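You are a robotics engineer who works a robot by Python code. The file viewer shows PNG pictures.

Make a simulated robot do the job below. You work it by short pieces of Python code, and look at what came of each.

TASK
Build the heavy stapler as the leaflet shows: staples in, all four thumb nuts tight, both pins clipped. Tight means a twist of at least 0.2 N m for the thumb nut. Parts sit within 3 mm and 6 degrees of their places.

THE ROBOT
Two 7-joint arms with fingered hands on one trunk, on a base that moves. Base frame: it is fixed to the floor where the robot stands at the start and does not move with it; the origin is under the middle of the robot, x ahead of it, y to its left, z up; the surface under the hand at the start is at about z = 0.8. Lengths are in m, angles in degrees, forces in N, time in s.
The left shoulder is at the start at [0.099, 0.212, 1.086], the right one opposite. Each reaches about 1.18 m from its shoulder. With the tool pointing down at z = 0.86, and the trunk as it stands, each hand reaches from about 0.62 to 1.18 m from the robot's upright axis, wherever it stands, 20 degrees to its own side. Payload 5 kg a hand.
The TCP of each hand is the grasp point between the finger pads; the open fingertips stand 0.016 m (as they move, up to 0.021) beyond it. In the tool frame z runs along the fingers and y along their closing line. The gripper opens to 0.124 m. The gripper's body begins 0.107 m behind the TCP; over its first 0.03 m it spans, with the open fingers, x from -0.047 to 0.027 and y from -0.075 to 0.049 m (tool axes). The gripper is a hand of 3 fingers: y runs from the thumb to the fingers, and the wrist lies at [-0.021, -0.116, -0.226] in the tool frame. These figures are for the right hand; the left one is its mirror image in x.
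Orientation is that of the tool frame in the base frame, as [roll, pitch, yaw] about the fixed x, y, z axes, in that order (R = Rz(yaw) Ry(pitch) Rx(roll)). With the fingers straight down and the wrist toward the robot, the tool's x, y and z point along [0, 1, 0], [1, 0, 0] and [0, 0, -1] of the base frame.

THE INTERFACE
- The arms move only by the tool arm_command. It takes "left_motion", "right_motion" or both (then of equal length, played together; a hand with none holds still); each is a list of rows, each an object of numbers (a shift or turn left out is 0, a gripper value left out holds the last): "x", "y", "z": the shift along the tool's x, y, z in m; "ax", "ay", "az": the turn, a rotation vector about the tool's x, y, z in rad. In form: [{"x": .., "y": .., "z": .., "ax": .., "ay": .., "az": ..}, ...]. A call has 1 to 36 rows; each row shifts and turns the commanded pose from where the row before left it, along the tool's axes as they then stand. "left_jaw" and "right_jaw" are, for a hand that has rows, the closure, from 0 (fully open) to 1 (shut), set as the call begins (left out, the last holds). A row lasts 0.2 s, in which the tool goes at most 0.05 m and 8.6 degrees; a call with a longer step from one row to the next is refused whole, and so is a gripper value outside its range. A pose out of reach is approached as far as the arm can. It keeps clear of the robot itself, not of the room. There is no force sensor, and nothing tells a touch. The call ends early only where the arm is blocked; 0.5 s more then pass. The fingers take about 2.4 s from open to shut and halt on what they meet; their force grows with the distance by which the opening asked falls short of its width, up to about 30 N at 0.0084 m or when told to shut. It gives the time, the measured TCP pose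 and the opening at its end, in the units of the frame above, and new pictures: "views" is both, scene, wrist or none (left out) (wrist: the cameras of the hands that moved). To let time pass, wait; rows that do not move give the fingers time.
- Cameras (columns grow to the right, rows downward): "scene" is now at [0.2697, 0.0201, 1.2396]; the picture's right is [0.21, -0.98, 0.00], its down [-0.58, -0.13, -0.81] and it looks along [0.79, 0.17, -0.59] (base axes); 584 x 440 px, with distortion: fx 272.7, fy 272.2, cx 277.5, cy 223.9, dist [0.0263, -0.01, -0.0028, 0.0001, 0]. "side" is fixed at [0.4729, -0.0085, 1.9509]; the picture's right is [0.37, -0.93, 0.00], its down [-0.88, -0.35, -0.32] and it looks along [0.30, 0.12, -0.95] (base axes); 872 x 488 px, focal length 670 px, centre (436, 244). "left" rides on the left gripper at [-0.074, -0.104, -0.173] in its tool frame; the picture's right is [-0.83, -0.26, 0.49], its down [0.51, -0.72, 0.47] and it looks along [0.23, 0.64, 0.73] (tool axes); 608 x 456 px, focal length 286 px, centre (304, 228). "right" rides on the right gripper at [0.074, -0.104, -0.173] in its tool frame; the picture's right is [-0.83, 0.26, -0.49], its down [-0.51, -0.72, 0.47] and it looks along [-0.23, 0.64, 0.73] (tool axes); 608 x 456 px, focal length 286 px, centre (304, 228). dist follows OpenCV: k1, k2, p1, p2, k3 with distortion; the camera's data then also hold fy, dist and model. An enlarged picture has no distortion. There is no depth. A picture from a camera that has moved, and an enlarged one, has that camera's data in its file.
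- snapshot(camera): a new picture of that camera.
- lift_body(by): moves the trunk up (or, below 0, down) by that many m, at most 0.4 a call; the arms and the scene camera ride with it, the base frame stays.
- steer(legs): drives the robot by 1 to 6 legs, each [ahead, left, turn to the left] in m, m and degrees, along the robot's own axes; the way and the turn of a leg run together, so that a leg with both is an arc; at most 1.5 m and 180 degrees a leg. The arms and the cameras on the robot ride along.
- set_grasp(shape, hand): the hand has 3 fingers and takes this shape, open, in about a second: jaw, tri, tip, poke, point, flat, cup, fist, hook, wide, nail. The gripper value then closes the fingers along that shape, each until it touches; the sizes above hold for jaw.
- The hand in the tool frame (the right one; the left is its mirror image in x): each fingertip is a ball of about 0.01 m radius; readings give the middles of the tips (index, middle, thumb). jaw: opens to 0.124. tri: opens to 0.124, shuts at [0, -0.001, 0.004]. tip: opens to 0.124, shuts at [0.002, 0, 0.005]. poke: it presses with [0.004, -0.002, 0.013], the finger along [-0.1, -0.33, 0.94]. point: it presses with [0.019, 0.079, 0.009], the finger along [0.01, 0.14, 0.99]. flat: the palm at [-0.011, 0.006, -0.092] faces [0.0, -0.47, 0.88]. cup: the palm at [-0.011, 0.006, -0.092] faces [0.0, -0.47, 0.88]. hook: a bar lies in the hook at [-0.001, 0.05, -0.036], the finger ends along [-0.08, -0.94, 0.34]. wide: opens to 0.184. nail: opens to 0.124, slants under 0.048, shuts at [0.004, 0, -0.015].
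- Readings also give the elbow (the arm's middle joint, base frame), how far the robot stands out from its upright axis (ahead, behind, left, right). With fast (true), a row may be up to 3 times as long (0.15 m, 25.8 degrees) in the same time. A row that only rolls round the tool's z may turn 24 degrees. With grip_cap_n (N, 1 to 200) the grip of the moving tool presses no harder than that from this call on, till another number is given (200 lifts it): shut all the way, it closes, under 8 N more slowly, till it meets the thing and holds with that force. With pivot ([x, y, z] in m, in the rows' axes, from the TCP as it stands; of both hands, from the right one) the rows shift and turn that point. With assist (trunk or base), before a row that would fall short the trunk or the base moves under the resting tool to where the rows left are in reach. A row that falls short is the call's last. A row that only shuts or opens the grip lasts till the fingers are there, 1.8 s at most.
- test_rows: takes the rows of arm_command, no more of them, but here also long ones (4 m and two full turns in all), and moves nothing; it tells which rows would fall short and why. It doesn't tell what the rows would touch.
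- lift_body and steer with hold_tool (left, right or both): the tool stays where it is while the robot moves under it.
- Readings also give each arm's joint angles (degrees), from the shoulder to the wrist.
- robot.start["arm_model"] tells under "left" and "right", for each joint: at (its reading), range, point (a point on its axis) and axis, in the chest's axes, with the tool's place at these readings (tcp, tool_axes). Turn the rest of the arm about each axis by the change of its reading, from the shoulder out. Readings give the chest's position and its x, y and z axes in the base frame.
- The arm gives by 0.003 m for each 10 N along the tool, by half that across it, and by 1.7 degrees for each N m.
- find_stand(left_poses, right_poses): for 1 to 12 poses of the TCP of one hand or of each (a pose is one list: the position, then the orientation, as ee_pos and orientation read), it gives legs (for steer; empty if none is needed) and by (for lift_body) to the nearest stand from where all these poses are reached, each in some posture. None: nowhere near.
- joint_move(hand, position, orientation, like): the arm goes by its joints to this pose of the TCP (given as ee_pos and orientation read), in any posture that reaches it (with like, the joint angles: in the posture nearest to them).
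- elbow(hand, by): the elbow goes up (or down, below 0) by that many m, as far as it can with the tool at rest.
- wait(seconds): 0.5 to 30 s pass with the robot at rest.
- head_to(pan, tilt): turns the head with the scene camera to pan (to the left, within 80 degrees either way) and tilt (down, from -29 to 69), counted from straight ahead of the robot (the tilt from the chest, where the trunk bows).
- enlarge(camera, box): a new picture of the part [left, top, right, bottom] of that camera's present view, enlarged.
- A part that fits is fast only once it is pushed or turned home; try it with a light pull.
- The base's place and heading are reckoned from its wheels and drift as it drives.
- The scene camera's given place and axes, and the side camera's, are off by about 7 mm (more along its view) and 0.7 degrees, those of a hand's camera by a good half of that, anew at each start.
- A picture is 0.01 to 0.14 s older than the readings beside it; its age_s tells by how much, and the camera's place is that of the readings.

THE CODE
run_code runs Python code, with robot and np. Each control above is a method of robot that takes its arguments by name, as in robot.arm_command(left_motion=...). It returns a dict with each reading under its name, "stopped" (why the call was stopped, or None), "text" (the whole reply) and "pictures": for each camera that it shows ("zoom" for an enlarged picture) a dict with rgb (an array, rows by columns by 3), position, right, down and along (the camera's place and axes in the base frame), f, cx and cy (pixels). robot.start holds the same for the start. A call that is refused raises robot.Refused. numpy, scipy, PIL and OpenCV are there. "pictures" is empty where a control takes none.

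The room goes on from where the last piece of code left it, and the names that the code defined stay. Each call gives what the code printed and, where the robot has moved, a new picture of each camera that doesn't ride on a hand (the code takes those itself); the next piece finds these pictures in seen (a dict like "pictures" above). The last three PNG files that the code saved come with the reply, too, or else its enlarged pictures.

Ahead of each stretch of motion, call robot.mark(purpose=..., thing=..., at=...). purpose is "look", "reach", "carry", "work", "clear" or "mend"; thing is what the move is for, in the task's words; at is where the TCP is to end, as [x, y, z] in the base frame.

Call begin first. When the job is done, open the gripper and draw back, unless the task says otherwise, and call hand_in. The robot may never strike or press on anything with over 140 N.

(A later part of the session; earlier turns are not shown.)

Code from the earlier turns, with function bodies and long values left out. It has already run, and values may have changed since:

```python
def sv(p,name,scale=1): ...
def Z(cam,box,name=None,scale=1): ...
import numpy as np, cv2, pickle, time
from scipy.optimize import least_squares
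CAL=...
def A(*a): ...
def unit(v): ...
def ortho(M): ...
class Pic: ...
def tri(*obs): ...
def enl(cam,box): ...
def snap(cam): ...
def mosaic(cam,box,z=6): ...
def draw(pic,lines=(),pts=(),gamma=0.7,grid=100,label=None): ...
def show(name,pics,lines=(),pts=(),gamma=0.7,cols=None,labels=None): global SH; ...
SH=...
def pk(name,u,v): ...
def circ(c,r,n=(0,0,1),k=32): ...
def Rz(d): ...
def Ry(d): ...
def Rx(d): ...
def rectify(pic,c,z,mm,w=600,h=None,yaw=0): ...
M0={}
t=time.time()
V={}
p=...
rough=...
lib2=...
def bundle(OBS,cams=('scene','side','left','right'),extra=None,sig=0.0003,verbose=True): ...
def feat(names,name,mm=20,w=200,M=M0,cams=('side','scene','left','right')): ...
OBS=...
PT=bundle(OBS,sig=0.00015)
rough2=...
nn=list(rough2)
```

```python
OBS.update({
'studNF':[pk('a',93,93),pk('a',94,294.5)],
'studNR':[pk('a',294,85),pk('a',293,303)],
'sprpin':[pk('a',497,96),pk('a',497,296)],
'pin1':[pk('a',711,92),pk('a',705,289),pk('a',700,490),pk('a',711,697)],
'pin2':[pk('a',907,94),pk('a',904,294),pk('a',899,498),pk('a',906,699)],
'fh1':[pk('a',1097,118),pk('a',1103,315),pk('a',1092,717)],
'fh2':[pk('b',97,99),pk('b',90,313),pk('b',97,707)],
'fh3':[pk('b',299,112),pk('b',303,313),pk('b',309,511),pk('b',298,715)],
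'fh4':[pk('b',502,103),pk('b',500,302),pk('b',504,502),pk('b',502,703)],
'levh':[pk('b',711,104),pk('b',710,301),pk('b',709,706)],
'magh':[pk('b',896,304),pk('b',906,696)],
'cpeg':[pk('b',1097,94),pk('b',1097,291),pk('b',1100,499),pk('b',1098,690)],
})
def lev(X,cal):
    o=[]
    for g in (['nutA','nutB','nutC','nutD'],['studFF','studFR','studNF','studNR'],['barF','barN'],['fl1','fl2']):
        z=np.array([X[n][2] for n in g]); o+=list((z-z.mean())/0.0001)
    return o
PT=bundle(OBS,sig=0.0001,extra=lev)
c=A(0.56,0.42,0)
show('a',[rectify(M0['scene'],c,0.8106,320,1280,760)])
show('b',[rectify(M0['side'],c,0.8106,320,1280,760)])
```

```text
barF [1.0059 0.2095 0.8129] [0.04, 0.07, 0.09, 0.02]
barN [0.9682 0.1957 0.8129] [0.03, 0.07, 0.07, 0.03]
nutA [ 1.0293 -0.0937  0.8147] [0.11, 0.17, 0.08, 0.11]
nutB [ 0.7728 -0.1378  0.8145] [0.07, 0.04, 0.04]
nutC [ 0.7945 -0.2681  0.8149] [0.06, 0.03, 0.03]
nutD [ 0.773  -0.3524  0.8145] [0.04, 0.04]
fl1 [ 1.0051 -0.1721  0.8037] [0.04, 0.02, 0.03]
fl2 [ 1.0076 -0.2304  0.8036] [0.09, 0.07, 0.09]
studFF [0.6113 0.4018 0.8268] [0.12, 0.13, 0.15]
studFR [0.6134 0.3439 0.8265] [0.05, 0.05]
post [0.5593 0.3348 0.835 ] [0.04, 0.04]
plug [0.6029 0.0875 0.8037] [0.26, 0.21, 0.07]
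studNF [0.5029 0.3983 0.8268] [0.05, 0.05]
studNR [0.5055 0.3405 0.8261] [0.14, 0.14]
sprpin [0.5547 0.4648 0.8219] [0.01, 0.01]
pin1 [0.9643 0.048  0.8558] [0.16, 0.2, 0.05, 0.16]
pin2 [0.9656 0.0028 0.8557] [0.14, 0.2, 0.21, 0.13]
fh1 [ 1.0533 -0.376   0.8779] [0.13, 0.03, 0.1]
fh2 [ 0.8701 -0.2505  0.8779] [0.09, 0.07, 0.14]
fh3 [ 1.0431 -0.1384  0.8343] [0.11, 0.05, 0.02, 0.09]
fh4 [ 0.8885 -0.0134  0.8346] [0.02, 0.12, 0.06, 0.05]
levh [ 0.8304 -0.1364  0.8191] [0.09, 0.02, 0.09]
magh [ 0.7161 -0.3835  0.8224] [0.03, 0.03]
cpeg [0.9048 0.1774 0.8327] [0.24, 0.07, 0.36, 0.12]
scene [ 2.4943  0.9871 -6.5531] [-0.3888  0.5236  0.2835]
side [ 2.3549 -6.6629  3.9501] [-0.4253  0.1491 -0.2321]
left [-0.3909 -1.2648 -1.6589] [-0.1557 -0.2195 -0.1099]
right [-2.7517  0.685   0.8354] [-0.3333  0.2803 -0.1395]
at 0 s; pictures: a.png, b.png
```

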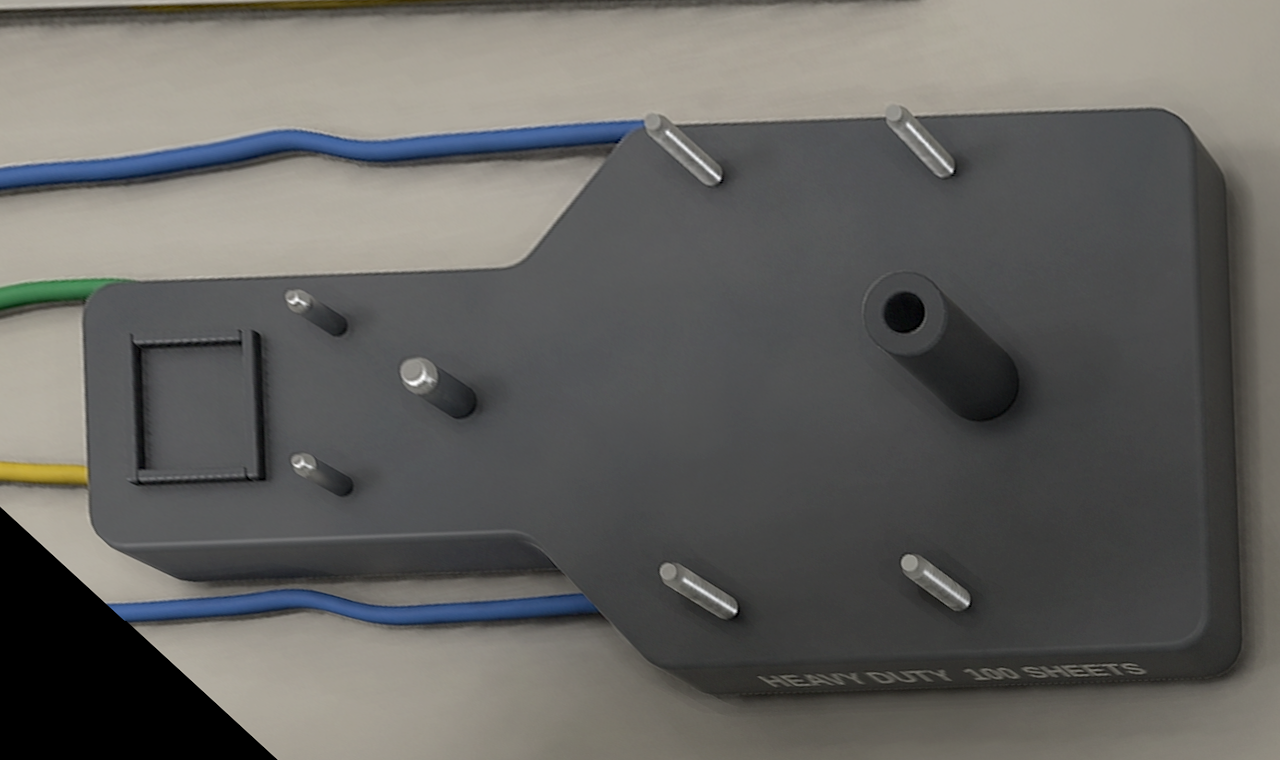

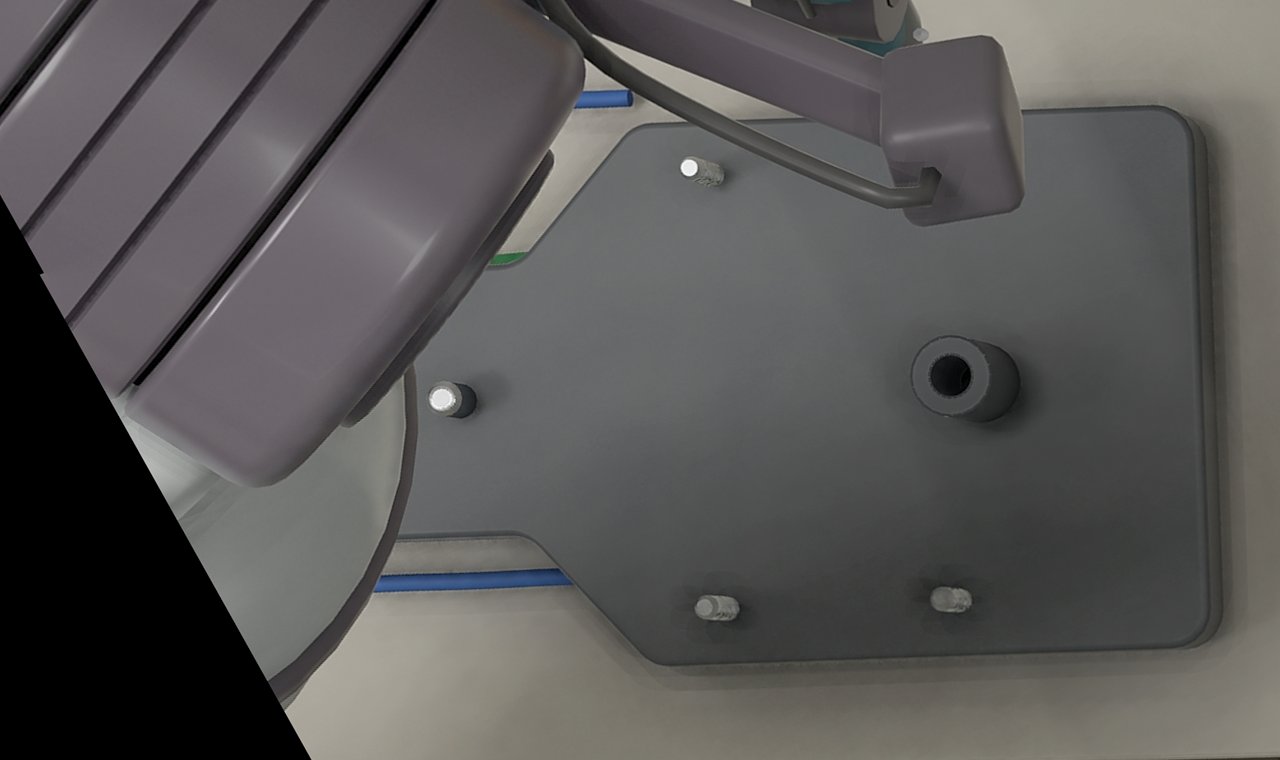

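```python
def rect4(name,c,z,mm,w=600,h=400,M=None,cams=('side','scene','left','right'),yaw=0,lines=(),cols=2):
    M=M or M0
    show(name,[rectify(M[k],c,z,mm,w,h,yaw) for k in cams],cols=cols,labels=list(cams),lines=lines)
rect4('a',A(0.99,0.225),0.8109,120)
rect4('b',A(0.99,0.15),0.8119,120)
def sideview(pic,P0,n,mm,w=600,h=400):
    """view onto a vertical plane through P0, looking along n"""
    import copy
    n=unit(n); dn=A(0,0,-1); rt=np.cross(dn,n); s=mm*1e-3/w; D=100.
    o=copy.copy(pic); o.cam='virt'; o.adj=np.zeros(6); o.p0=P0-D*n; o.R0=np.array([rt,dn,n]).T; o.f=D/s; o.cx=w/2; o.cy=h/2
    U,V_=np.meshgrid(np.arange(w)+.5-w/2,np.arange(h)+.5-h/2)
    P=P0+U[...,None]*s*rt+V_[...,None]*s*dn
    uv=(pic.proj(P)-0.5).astype(np.float32); o.rgb=cv2.remap(pic.rgb,uv[...,0],uv[...,1],cv2.INTER_CUBIC); return o
show('c',[M0[k].around(A(0.99,0.15,0.807),90,600,400) for k in ('side','scene','left','right')],cols=2)
```

```text
at 0 s; pictures: a.png, b.png, c.png
```

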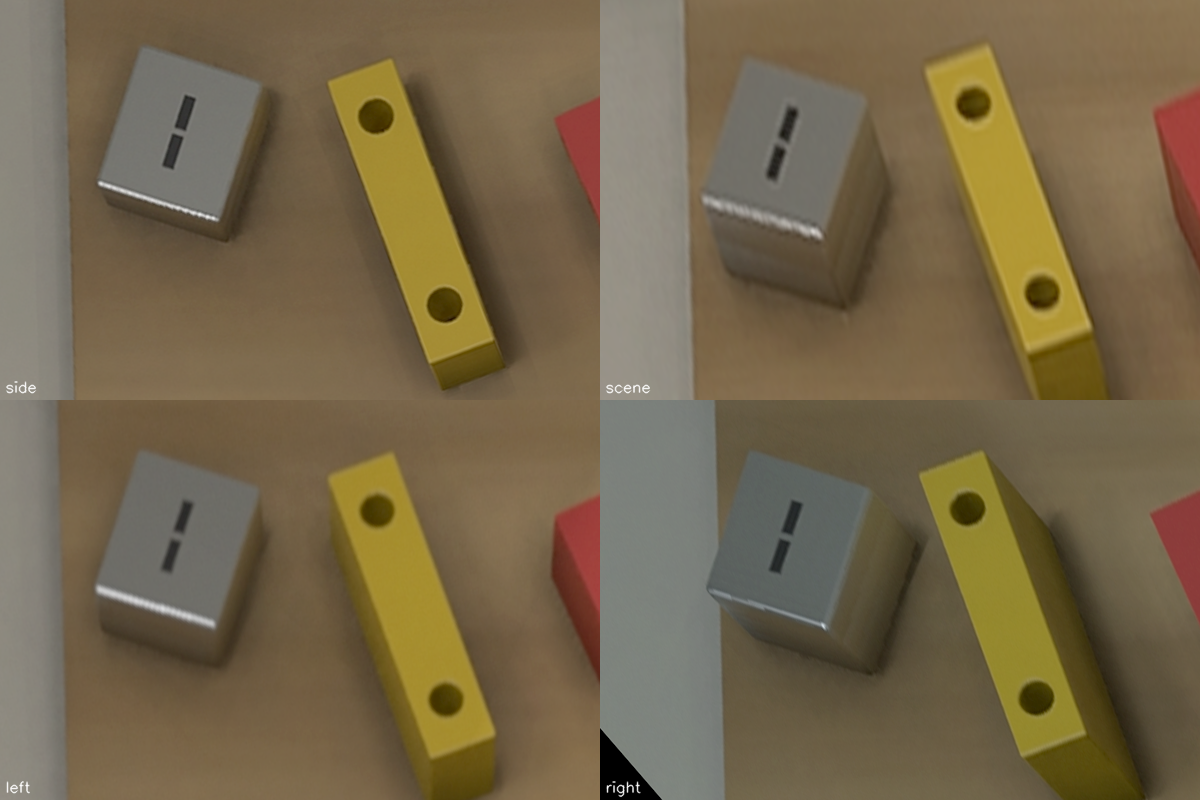

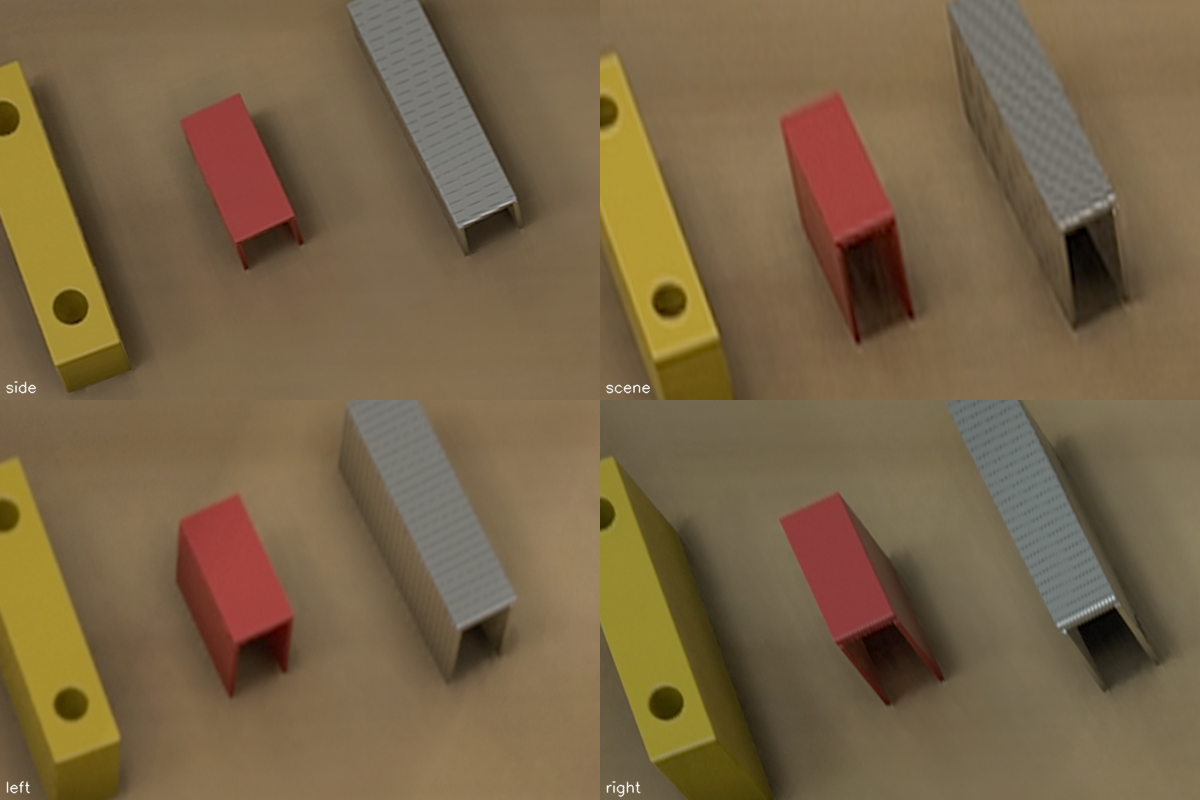

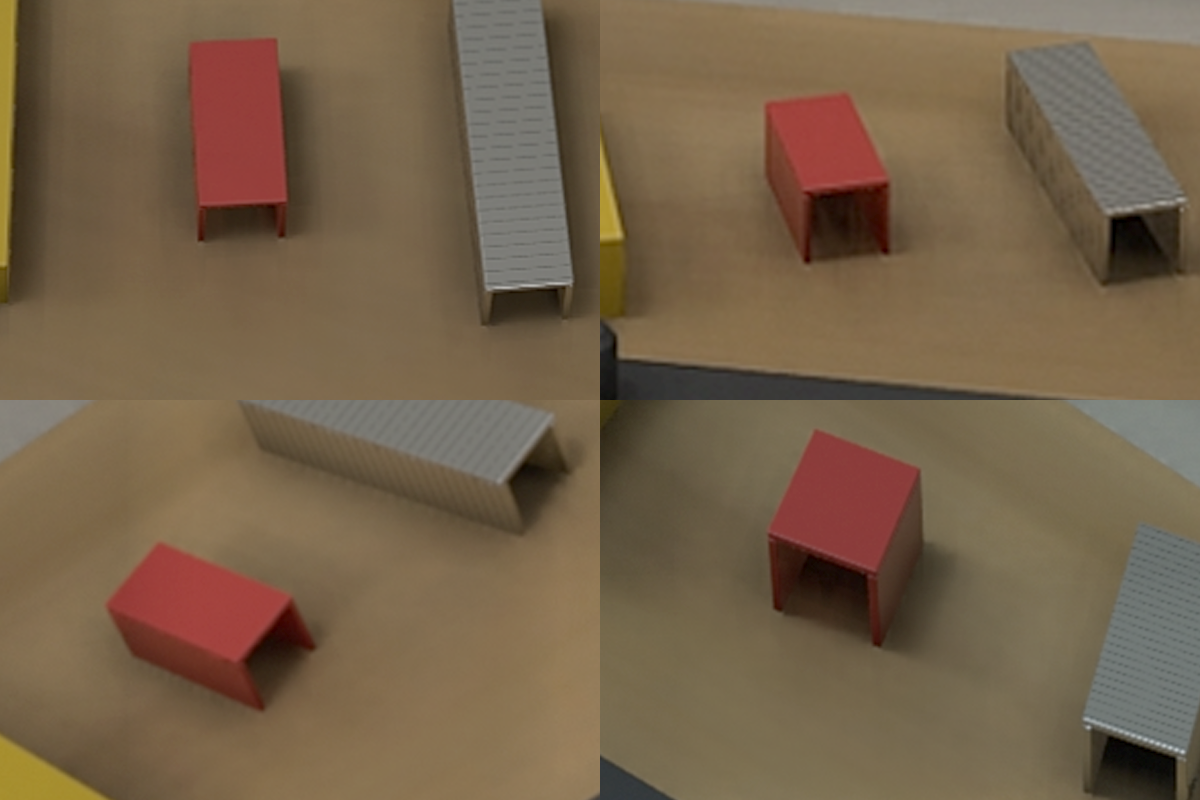

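```python
lib3=r'''
def _warp(pic,P0,R0,mm,w,h):
    import copy
    s=mm*1e-3/w; D=100.
    o=copy.copy(pic); o.cam='virt'; o.adj=np.zeros(6); o.R0=R0; o.p0=P0-D*R0[:,2]; o.f=D/s; o.cx=w/2; o.cy=h/2; o.src=pic; o.P0=P0
    U,V_=np.meshgrid(np.arange(w)+.5-w/2,np.arange(h)+.5-h/2)
    P=P0+U[...,None]*s*R0[:,0]+V_[...,None]*s*R0[:,1]
    uv=(pic.proj(P)-0.5).astype(np.float32); o.rgb=cv2.remap(pic.rgb,uv[...,0],uv[...,1],cv2.INTER_CUBIC); return o
def rectify(pic,c,z,mm,w=600,h=None,yaw=0):
    R=Rz(yaw); return _warp(pic,A(c[0],c[1],z),np.array([R@A(0,-1,0),R@A(-1,0,0),A(0,0,-1)]).T,mm,w,h or w)
def sideview(pic,P0,n,mm,w=600,h=400):
    n=unit(n); dn=A(0,0,-1); return _warp(pic,np.asarray(P0,float),np.array([np.cross(dn,n),dn,n]).T,mm,w,h)
def pk0(name,u,v):
    for p,x,y,w,h in SH[name]:
        if x<=u<x+w and y<=v<y+h: return p,A(u-x,v-y)
def pp(name,u,v):
    p,uv=pk0(name,u,v); return p.plane(uv,p.P0,p.R0[:,2])
def pk(name,u,v):
    p,uv=pk0(name,u,v)
    if p.cam=='virt': return p.src,p.src.proj(pp(name,u,v))
    return p,uv
def T(name,*uvs): 
    X,e=tri(*[pk(name,*uv) for uv in uvs]); print('  tri',X,e); return X
def boxl(x0,x1,y0,y1,z0,z1):
    b=np.array([[x0,y0],[x1,y0],[x1,y1],[x0,y1],[x0,y0]],float)
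    L=[np.c_[b,np.full(5,z)] for z in (z0,z1)]+[np.array([[x,y,z0],[x,y,z1]]) for x,y in b[:4]]
    return L
def place(L,p,R,ci=None):
    if np.isscalar(R): R=Rz(R)
    o=[np.asarray(l)*1e-3@R.T+p for l in L]
    return o if ci is None else [(l,ci) for l in o]
def cyl(c,r,h,n=(0,0,1)): return [circ(A(*c),r,n),circ(A(*c)+unit(n)*h,r,n)]
'''
open('mylib3.py','w').write(lib3); exec(lib3)
def Told(name,*uvs):
    cams=['side','scene','left','right']; o=[]
    for uv in uvs:
        i=int(uv[0]>=600)+2*int(uv[1]>=400); p,q=pk0(name,*uv); P=p.atz(q,p.p0[2]-100); o.append((M0[cams[i]],M0[cams[i]].proj(P)))
    X,e=tri(*o); print(X,e); return X
a1=Told('a',(186,98),(790,108),(186,503),(794,503)); a2=Told('a',(170,168),(773,180),(169,572),(777,572))
r1=Told('b',(181,120),(781,119),(180,520),(780,520)); r2=Told('b',(239,94),(837,92),(239,494),(838,493)); r3=Told('b',(293,217),(893,217),(293,616),(893,616)); r4=Told('b',(236,242),(836,244),(235,642),(836,643))
Told('b',(246,269),(857,343),(232,696),(888,705))
s1=Told('b',(457,227),(1059,228),(457,627),(1058,629)); s2=Told('b',(515,201),(1115,202),(516,600),(1117,602))
show('a',[rectify(M0[k],A(0.728,-0.275),0.822,280,1400,280,yaw=2) for k in ('side','scene','right')],cols=1)
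show('b',[M0[k].around(A(0.722,-0.165,0.822),60,466,500) for k in ('side','scene','right')])
show('c',[M0[k].around(A(0.728,-0.35,0.822),120,700,400) for k in ('side','scene','right')],cols=2)
```

```text
[1.0112 0.248  0.8092] [0.18, 0.13, 0.11, 0.08]
[0.9973 0.2514 0.8091] [0.08, 0.12, 0.02, 0.18]
[1.0059 0.1739 0.812 ] [0.08, 0.12, 0.14, 0.07]
[1.0111 0.1623 0.8121] [0.1, 0.24, 0.1, 0.09]
[0.9867 0.1514 0.8119] [0.09, 0.06, 0.07, 0.08]
[0.9817 0.1629 0.8117] [0.09, 0.06, 0.1, 0.09]
[0.9816 0.1626 0.7995] [0.06, 0.16, 0.2, 0.02]
[0.9846 0.1185 0.8117] [0.12, 0.27, 0.12, 0.2]
[0.9899 0.1069 0.8117] [0.12, 0.13, 0.21, 0.15]
at 0 s; pictures: a.png, b.png, c.png
```

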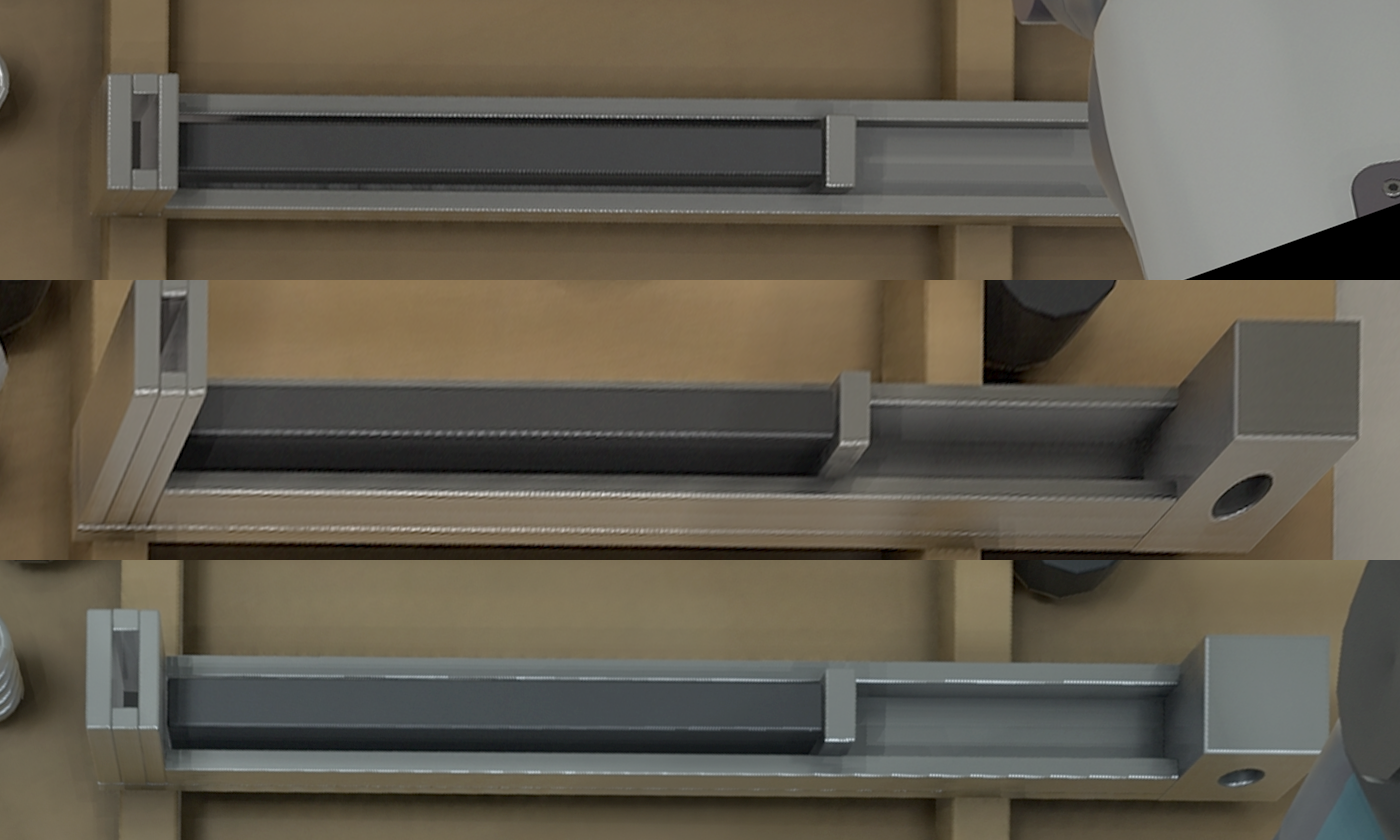

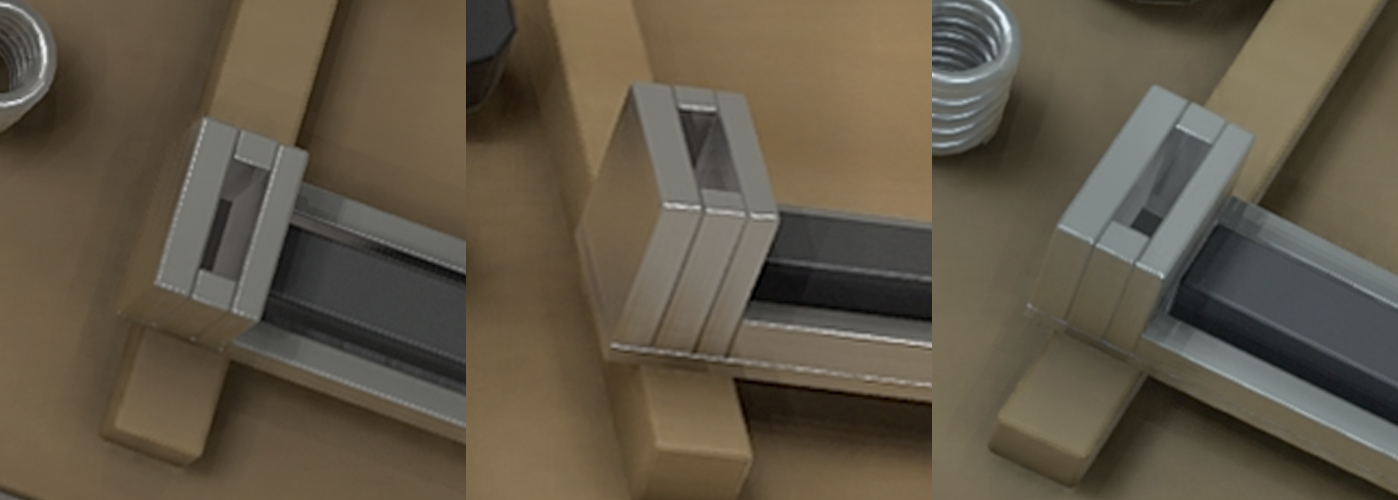

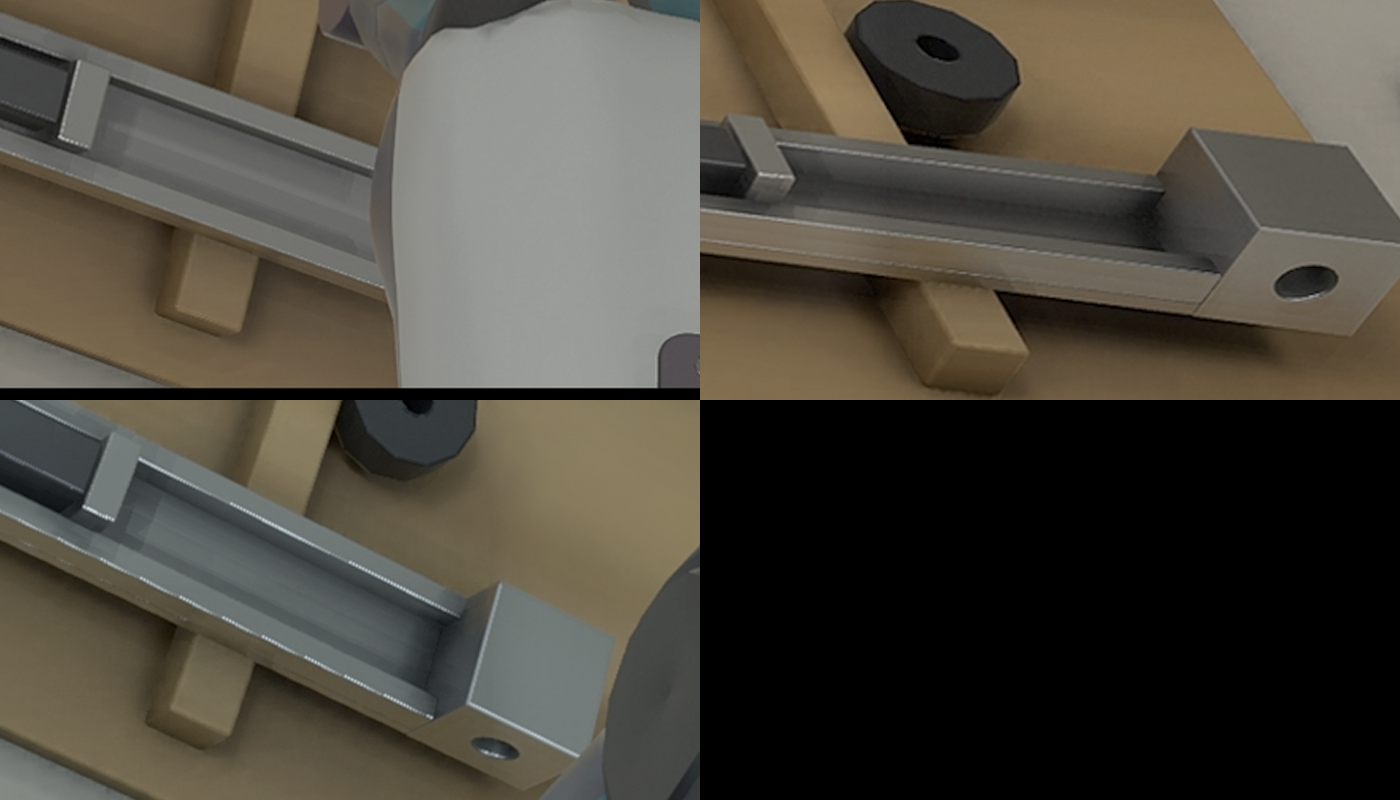

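```python
m1=T('b',(205,118),(635,84),(1153,86)); m2=T('b',(309,151),(743,91),(1254,134)); m3=T('b',(256,316),(778,216),(1165,275)); m4=T('b',(155,284),(663,205),(1058,226))
m5=T('c',(1193,129),(499,583)); m6=T('c',(1346,146),(617,636)); m7=T('c',(1256,227),(468,707)); m8=T('c',(1353,335),(526,791)); m9=T('c',(1193,316),(411,733))
T('c',(1222,273),(433,717))
T('c',(77,60),(725,117),(112,432)); T('c',(88,148),(793,176),(113,520))
T('b',(118,315),(610,348),(1026,308))
T('b',(218,197),(1137,207)) 
show('a',[sideview(M0['scene'],A(0.718,-0.275,0.82),Rz(1.7)@A(1,0,0),280,1400,250)]+[rectify(M0[k],A(0.728,-0.275),0.8205,280,1400,200,yaw=1.7) for k in ('side','scene','right')],cols=1)
show('b',[rectify(M0[k],A(0.906,0.135),0.8225,250,1250,220,yaw=2) for k in ('side','scene','left','right')],cols=1)
show('c',[M0[k].around(A(0.909,0.04,0.818),60,350,350) for k in ('side','scene','left','right')]+[M0[k].around(A(0.903,0.215,0.818),80,350,350) for k in ('side','scene','left','right')],cols=4)
```

```text
tri [ 0.7328 -0.1541  0.8392] [0.13, 0.2, 0.17]
  tri [ 0.7335 -0.1675  0.8397] [0.27, 0.06, 0.29]
  tri [ 0.7114 -0.1681  0.8392] [0.2, 0.11, 0.16]
  tri [ 0.7106 -0.1546  0.8391] [0.13, 0.14, 0.05]
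  tri [ 0.7379 -0.3707  0.8337] [0.04, 0.04]
  tri [ 0.7402 -0.3955  0.8325] [0.0, 0.0]
  tri [ 0.7159 -0.3716  0.8331] [0.52, 0.52]
  tri [ 0.7166 -0.3962  0.8115] [0.15, 0.15]
  tri [ 0.717  -0.3727  0.8103] [0.07, 0.07]
  tri [ 0.7161 -0.3711  0.8219] [0.11, 0.11]
  tri [ 0.7326 -0.2989  0.8266] [0.06, 0.03, 0.08]
  tri [ 0.7186 -0.3044  0.8278] [0.12, 0.04, 0.14]
  tri [ 0.7102 -0.1546  0.8139] [0.27, 0.1, 0.18]
  tri [ 0.7268 -0.1601  0.8215] [1.47, 1.47]
at 0 s; pictures: a.png, b.png, c.png
```

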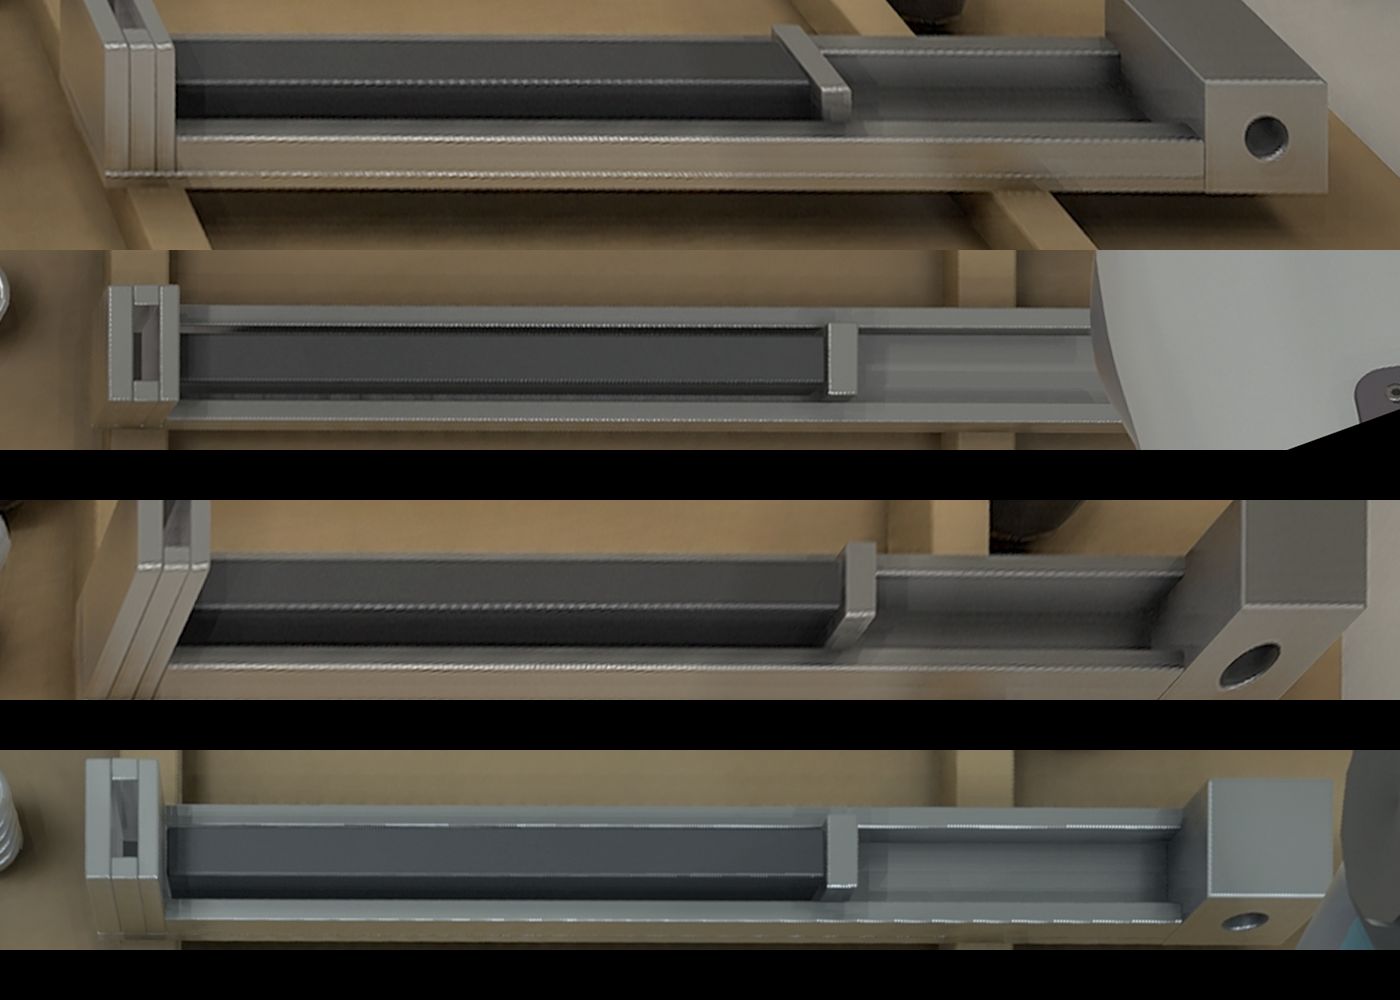

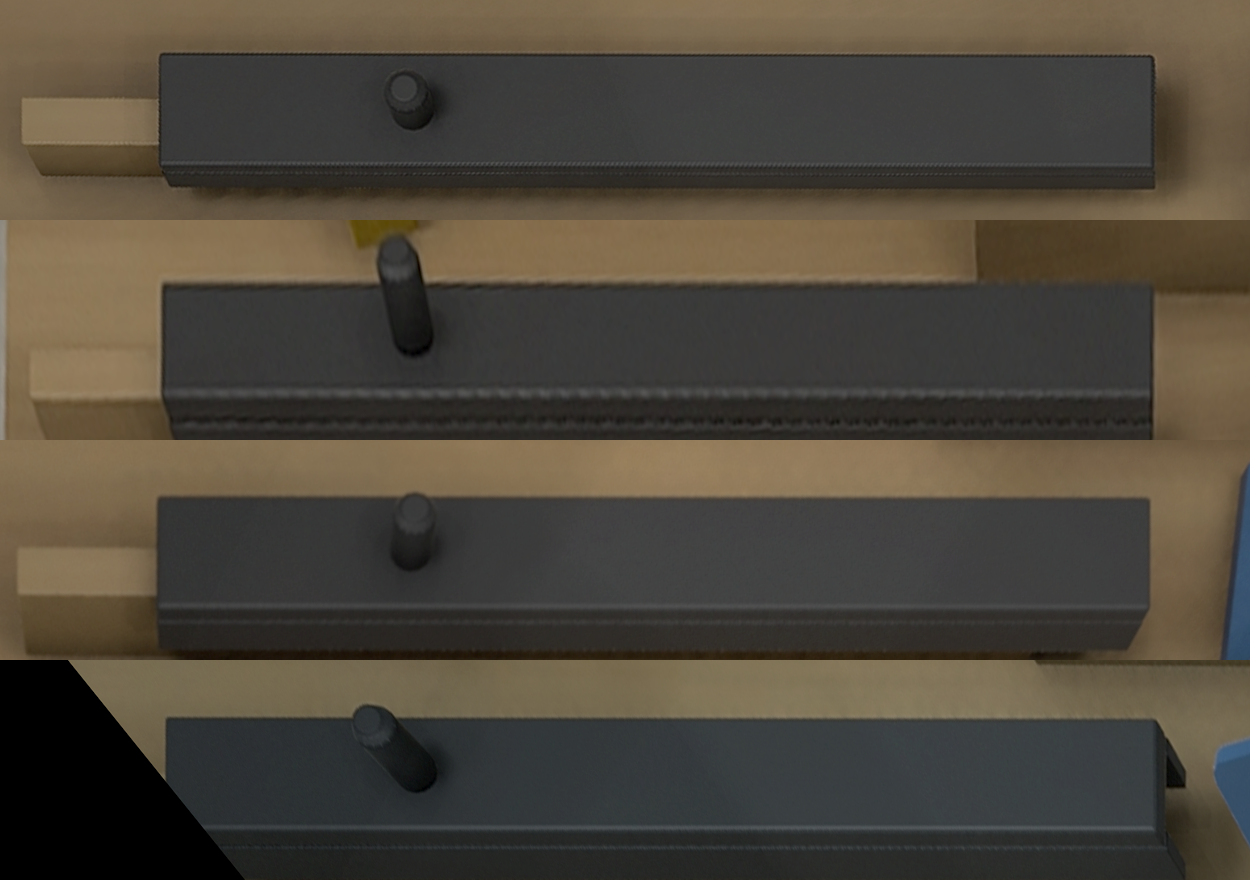

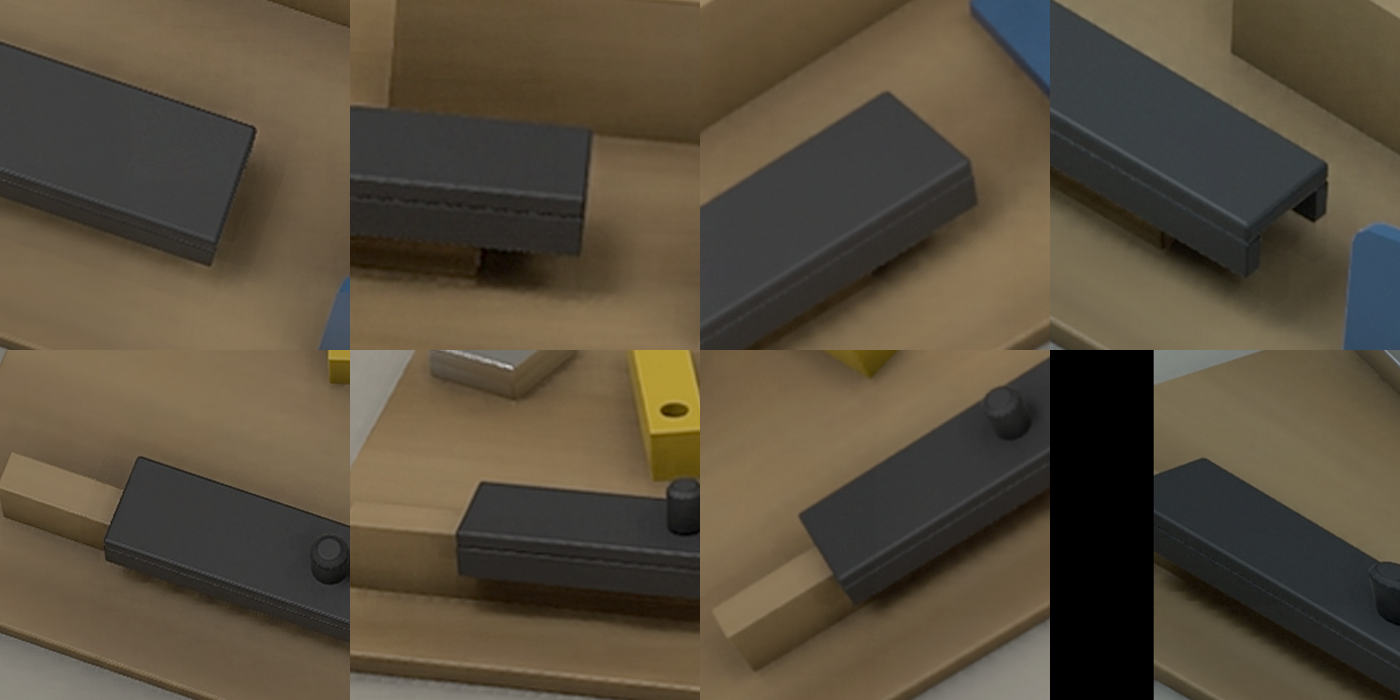

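```python
c1=T('c',(255,128),(591,130),(887,92),(1327,162)); c2=T('c',(216,242),(586,199),(970,161),(1250,227)); c3=T('c',(210,265),(580,255),(976,203),(1246,277))
c4=T('c',(139,457),(481,483),(799,515)); c5=T('c',(106,541),(457,533),(843,583))
show('a',[sideview(M0['scene'],A(0.8365,-0.31,0.83),Rz(2)@A(1,0,0),400,1400,260)]+[rectify(M0[k],A(0.847,-0.31),0.8265,400,1400,200,yaw=2) for k in ('side','scene','right')],cols=1)
show('b',[M0[k].around(A(0.935,-0.335,0.81),90,466,400) for k in ('side','scene','right')]+[M0[k].around(A(0.872,-0.358,0.81),90,466,400) for k in ('side','scene','right')],cols=3)
show('c',[M0[k].around(A(0.755,-0.13,0.81),70,466,466) for k in ('side','scene','right')]+[M0[k].around(A(0.975,-0.222,0.81),50,466,466) for k in ('side','left','right')],cols=3)
```

```text
tri [0.921  0.0301 0.8211] [0.02, 0.21, 0.1, 0.3]
  tri [0.8991 0.0292 0.8211] [0.1, 0.1, 0.07, 0.08]
  tri [0.8989 0.0291 0.8098] [0.07, 0.11, 0.2, 0.08]
  tri [0.9147 0.2287 0.8205] [0.07, 0.04, 0.1]
  tri [0.8921 0.2276 0.8207] [0.41, 0.31, 0.6]
at 0 s; pictures: a.png, b.png, c.png
```

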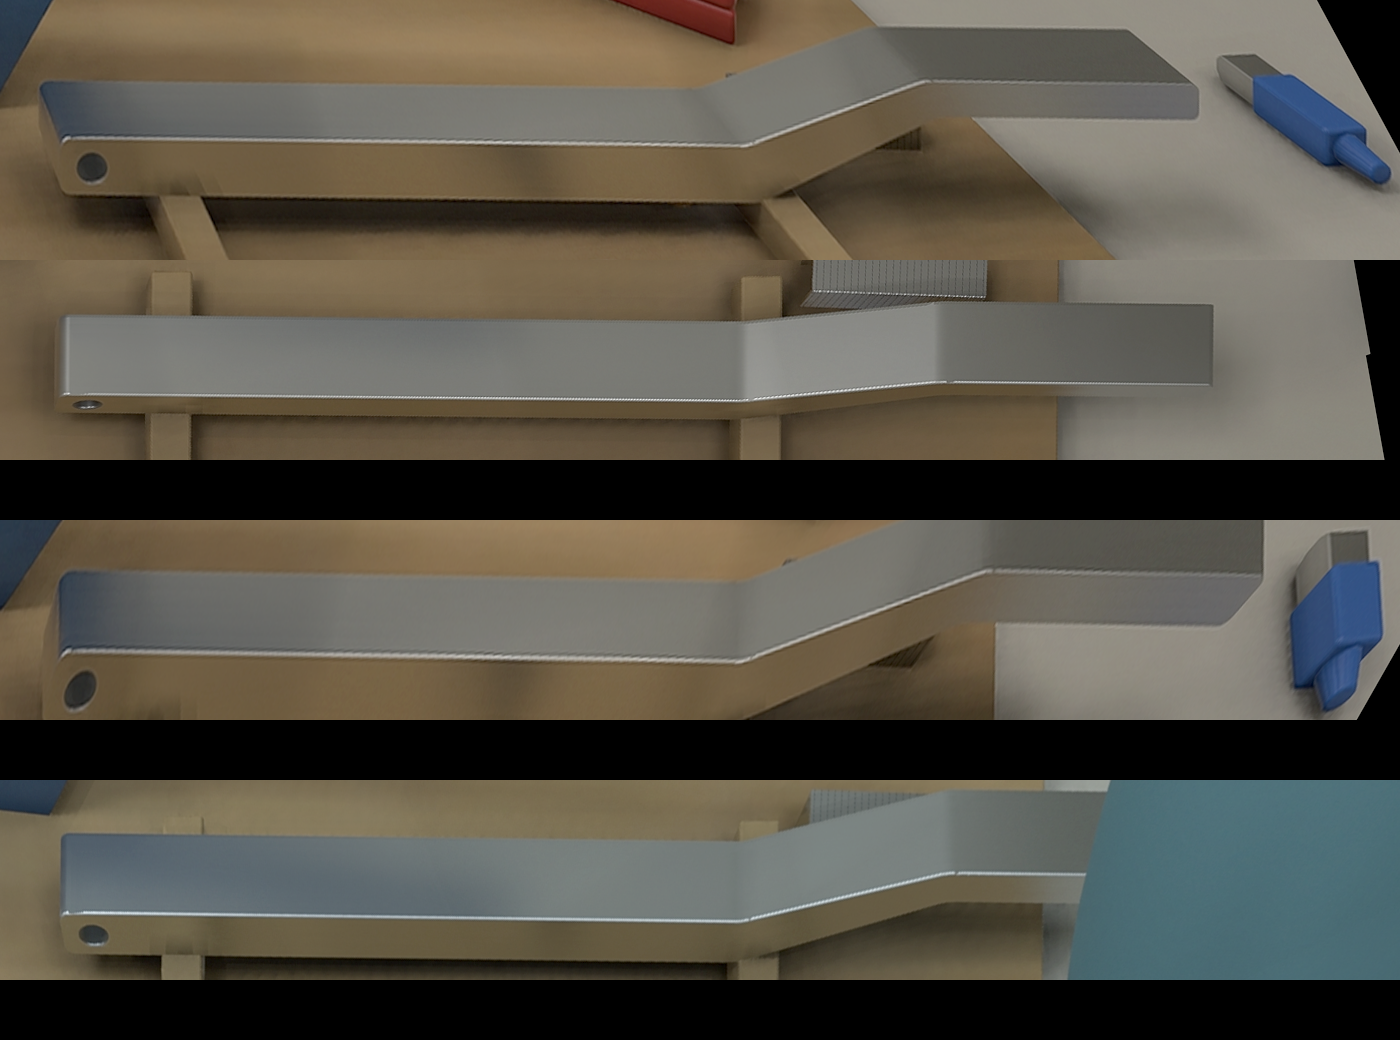

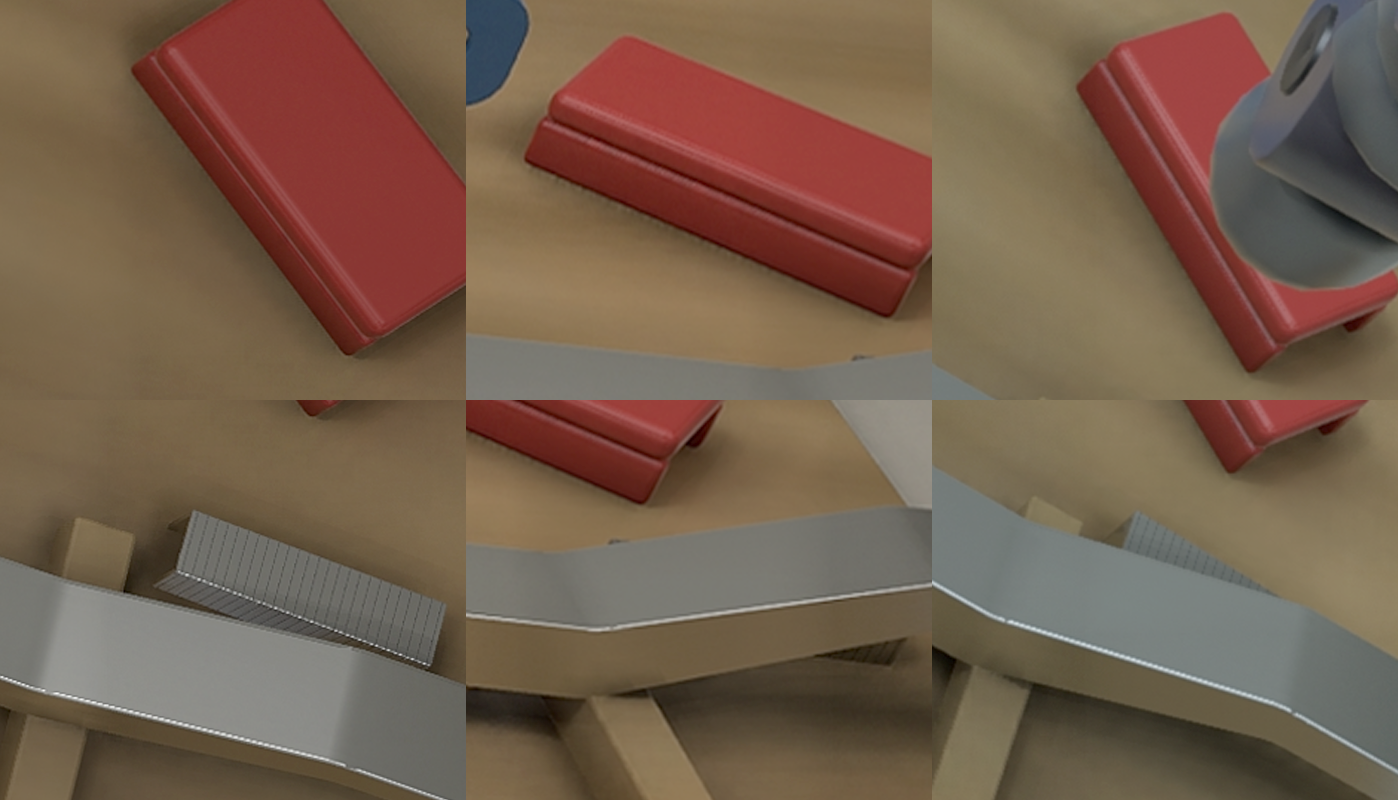

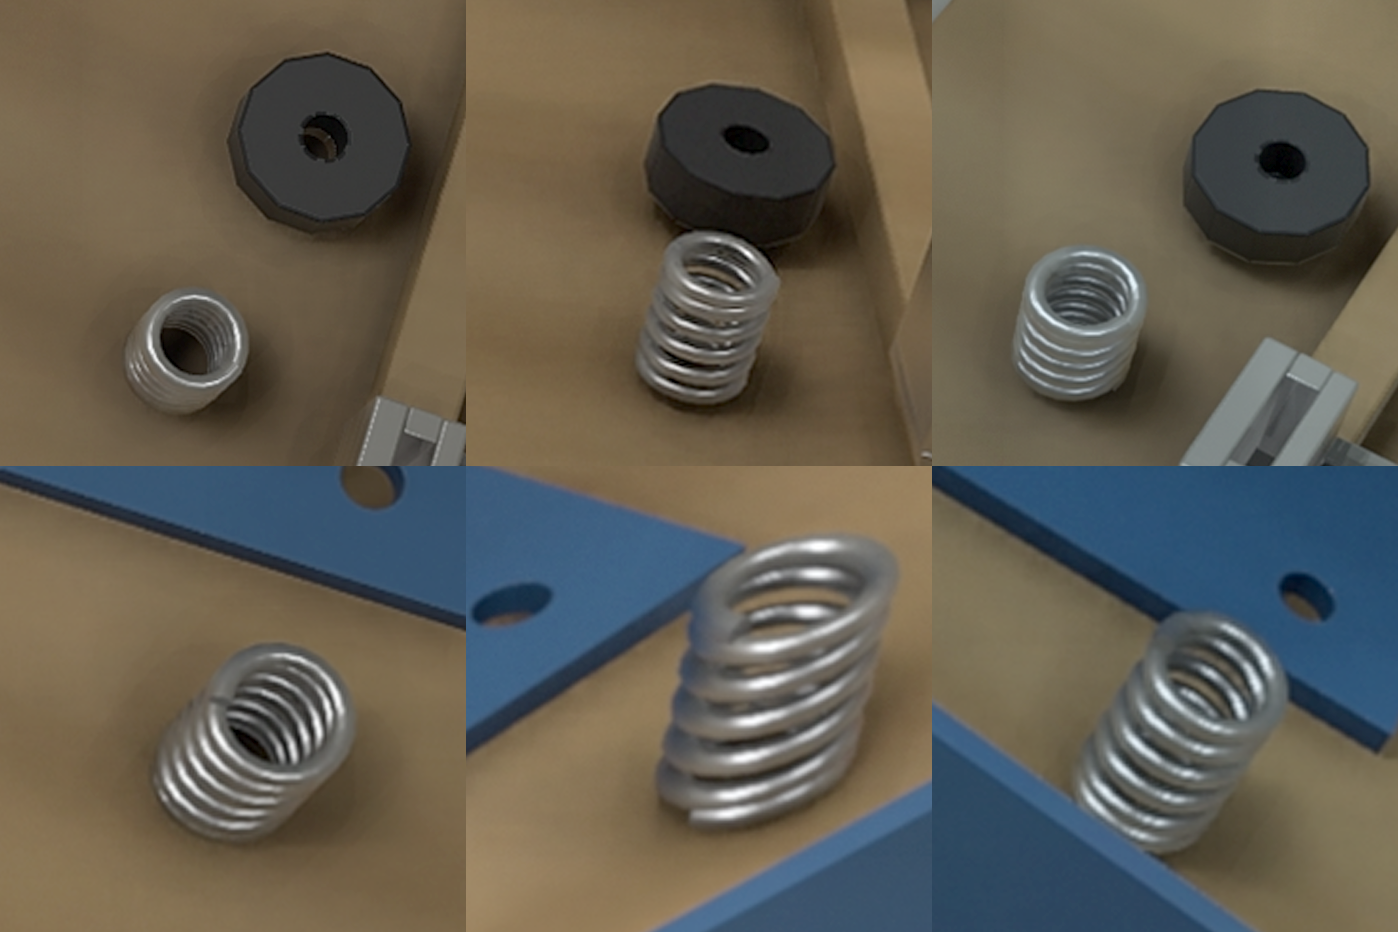

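```python
print('springs'); sp1=T('c',(197,338),(721,270),(1087,291)); sp2=T('c',(281,711),(797,597),(1216,675))
print('strip2'); t1=T('b',(193,511),(611,540),(1136,512)); 
p,uv=pk('b',446,603); t2=p.atz(uv,0.8117); p,uv=pk('b',431,666); t3=p.atz(uv,0.8117); p,uv=pk('b',176,572); t4=p.atz(uv,0.8117); print(t1,t2,t3,t4)
print('grip'); T('b',(131,68),(524,158),(1076,90)); T('b',(351,356),(890,318),(1253,373))
print('lever'); T('a',(66,138),(66,396),(66,655),(66,912)); T('a',(749,146),(749,400),(743,661),(747,921)); T('a',(927,81),(943,381),(988,571),(952,873)); T('a',(1197,86),(1213,385),(1262,575)); T('a',(1128,30),(1213,305))
rect4('a',A(0.94,-0.345),0.8165,130,466,466,cams=('side','scene','right'),cols=3)
show('b',[M0[k].around(A(1.016,0.035,0.825),100,700,400) for k in ('side','scene','left','right')],cols=2)
show('c',[M0[k].around(A(0.967,-0.02,0.835),100,700,450) for k in ('side','scene','left','right')],cols=2)
```

```text
springs
  tri [ 0.7354 -0.1286  0.821 ] [0.22, 0.14, 0.26]
  tri [ 0.9702 -0.2249  0.8215] [0.36, 0.45, 0.16]
strip2
  tri [ 0.8854 -0.3458  0.8123] [0.08, 0.07, 0.08]
[ 0.8854 -0.3458  0.8123] [ 0.886  -0.3959  0.8117] [ 0.8729 -0.3961  0.8117] [ 0.8727 -0.3459  0.8117]
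grip
  tri [ 0.9573 -0.3126  0.8004] [0.32, 0.38, 0.59]
  tri [ 0.9172 -0.3669  0.8001] [0.18, 0.21, 0.33]
lever
  tri [ 0.8306 -0.1293  0.8271] [0.31, 0.33, 0.42, 0.47]
  tri [ 0.8366 -0.324   0.8256] [0.19, 0.69, 0.67, 0.2]
  tri [ 0.8373 -0.3737  0.8449] [0.15, 0.25, 0.02, 0.16]
  tri [ 0.8392 -0.4495  0.8444] [0.47, 0.09, 0.55]
  tri [ 0.8616 -0.4486  0.8446] [0.12, 0.12]
at 0 s; pictures: a.png, b.png, c.png
```

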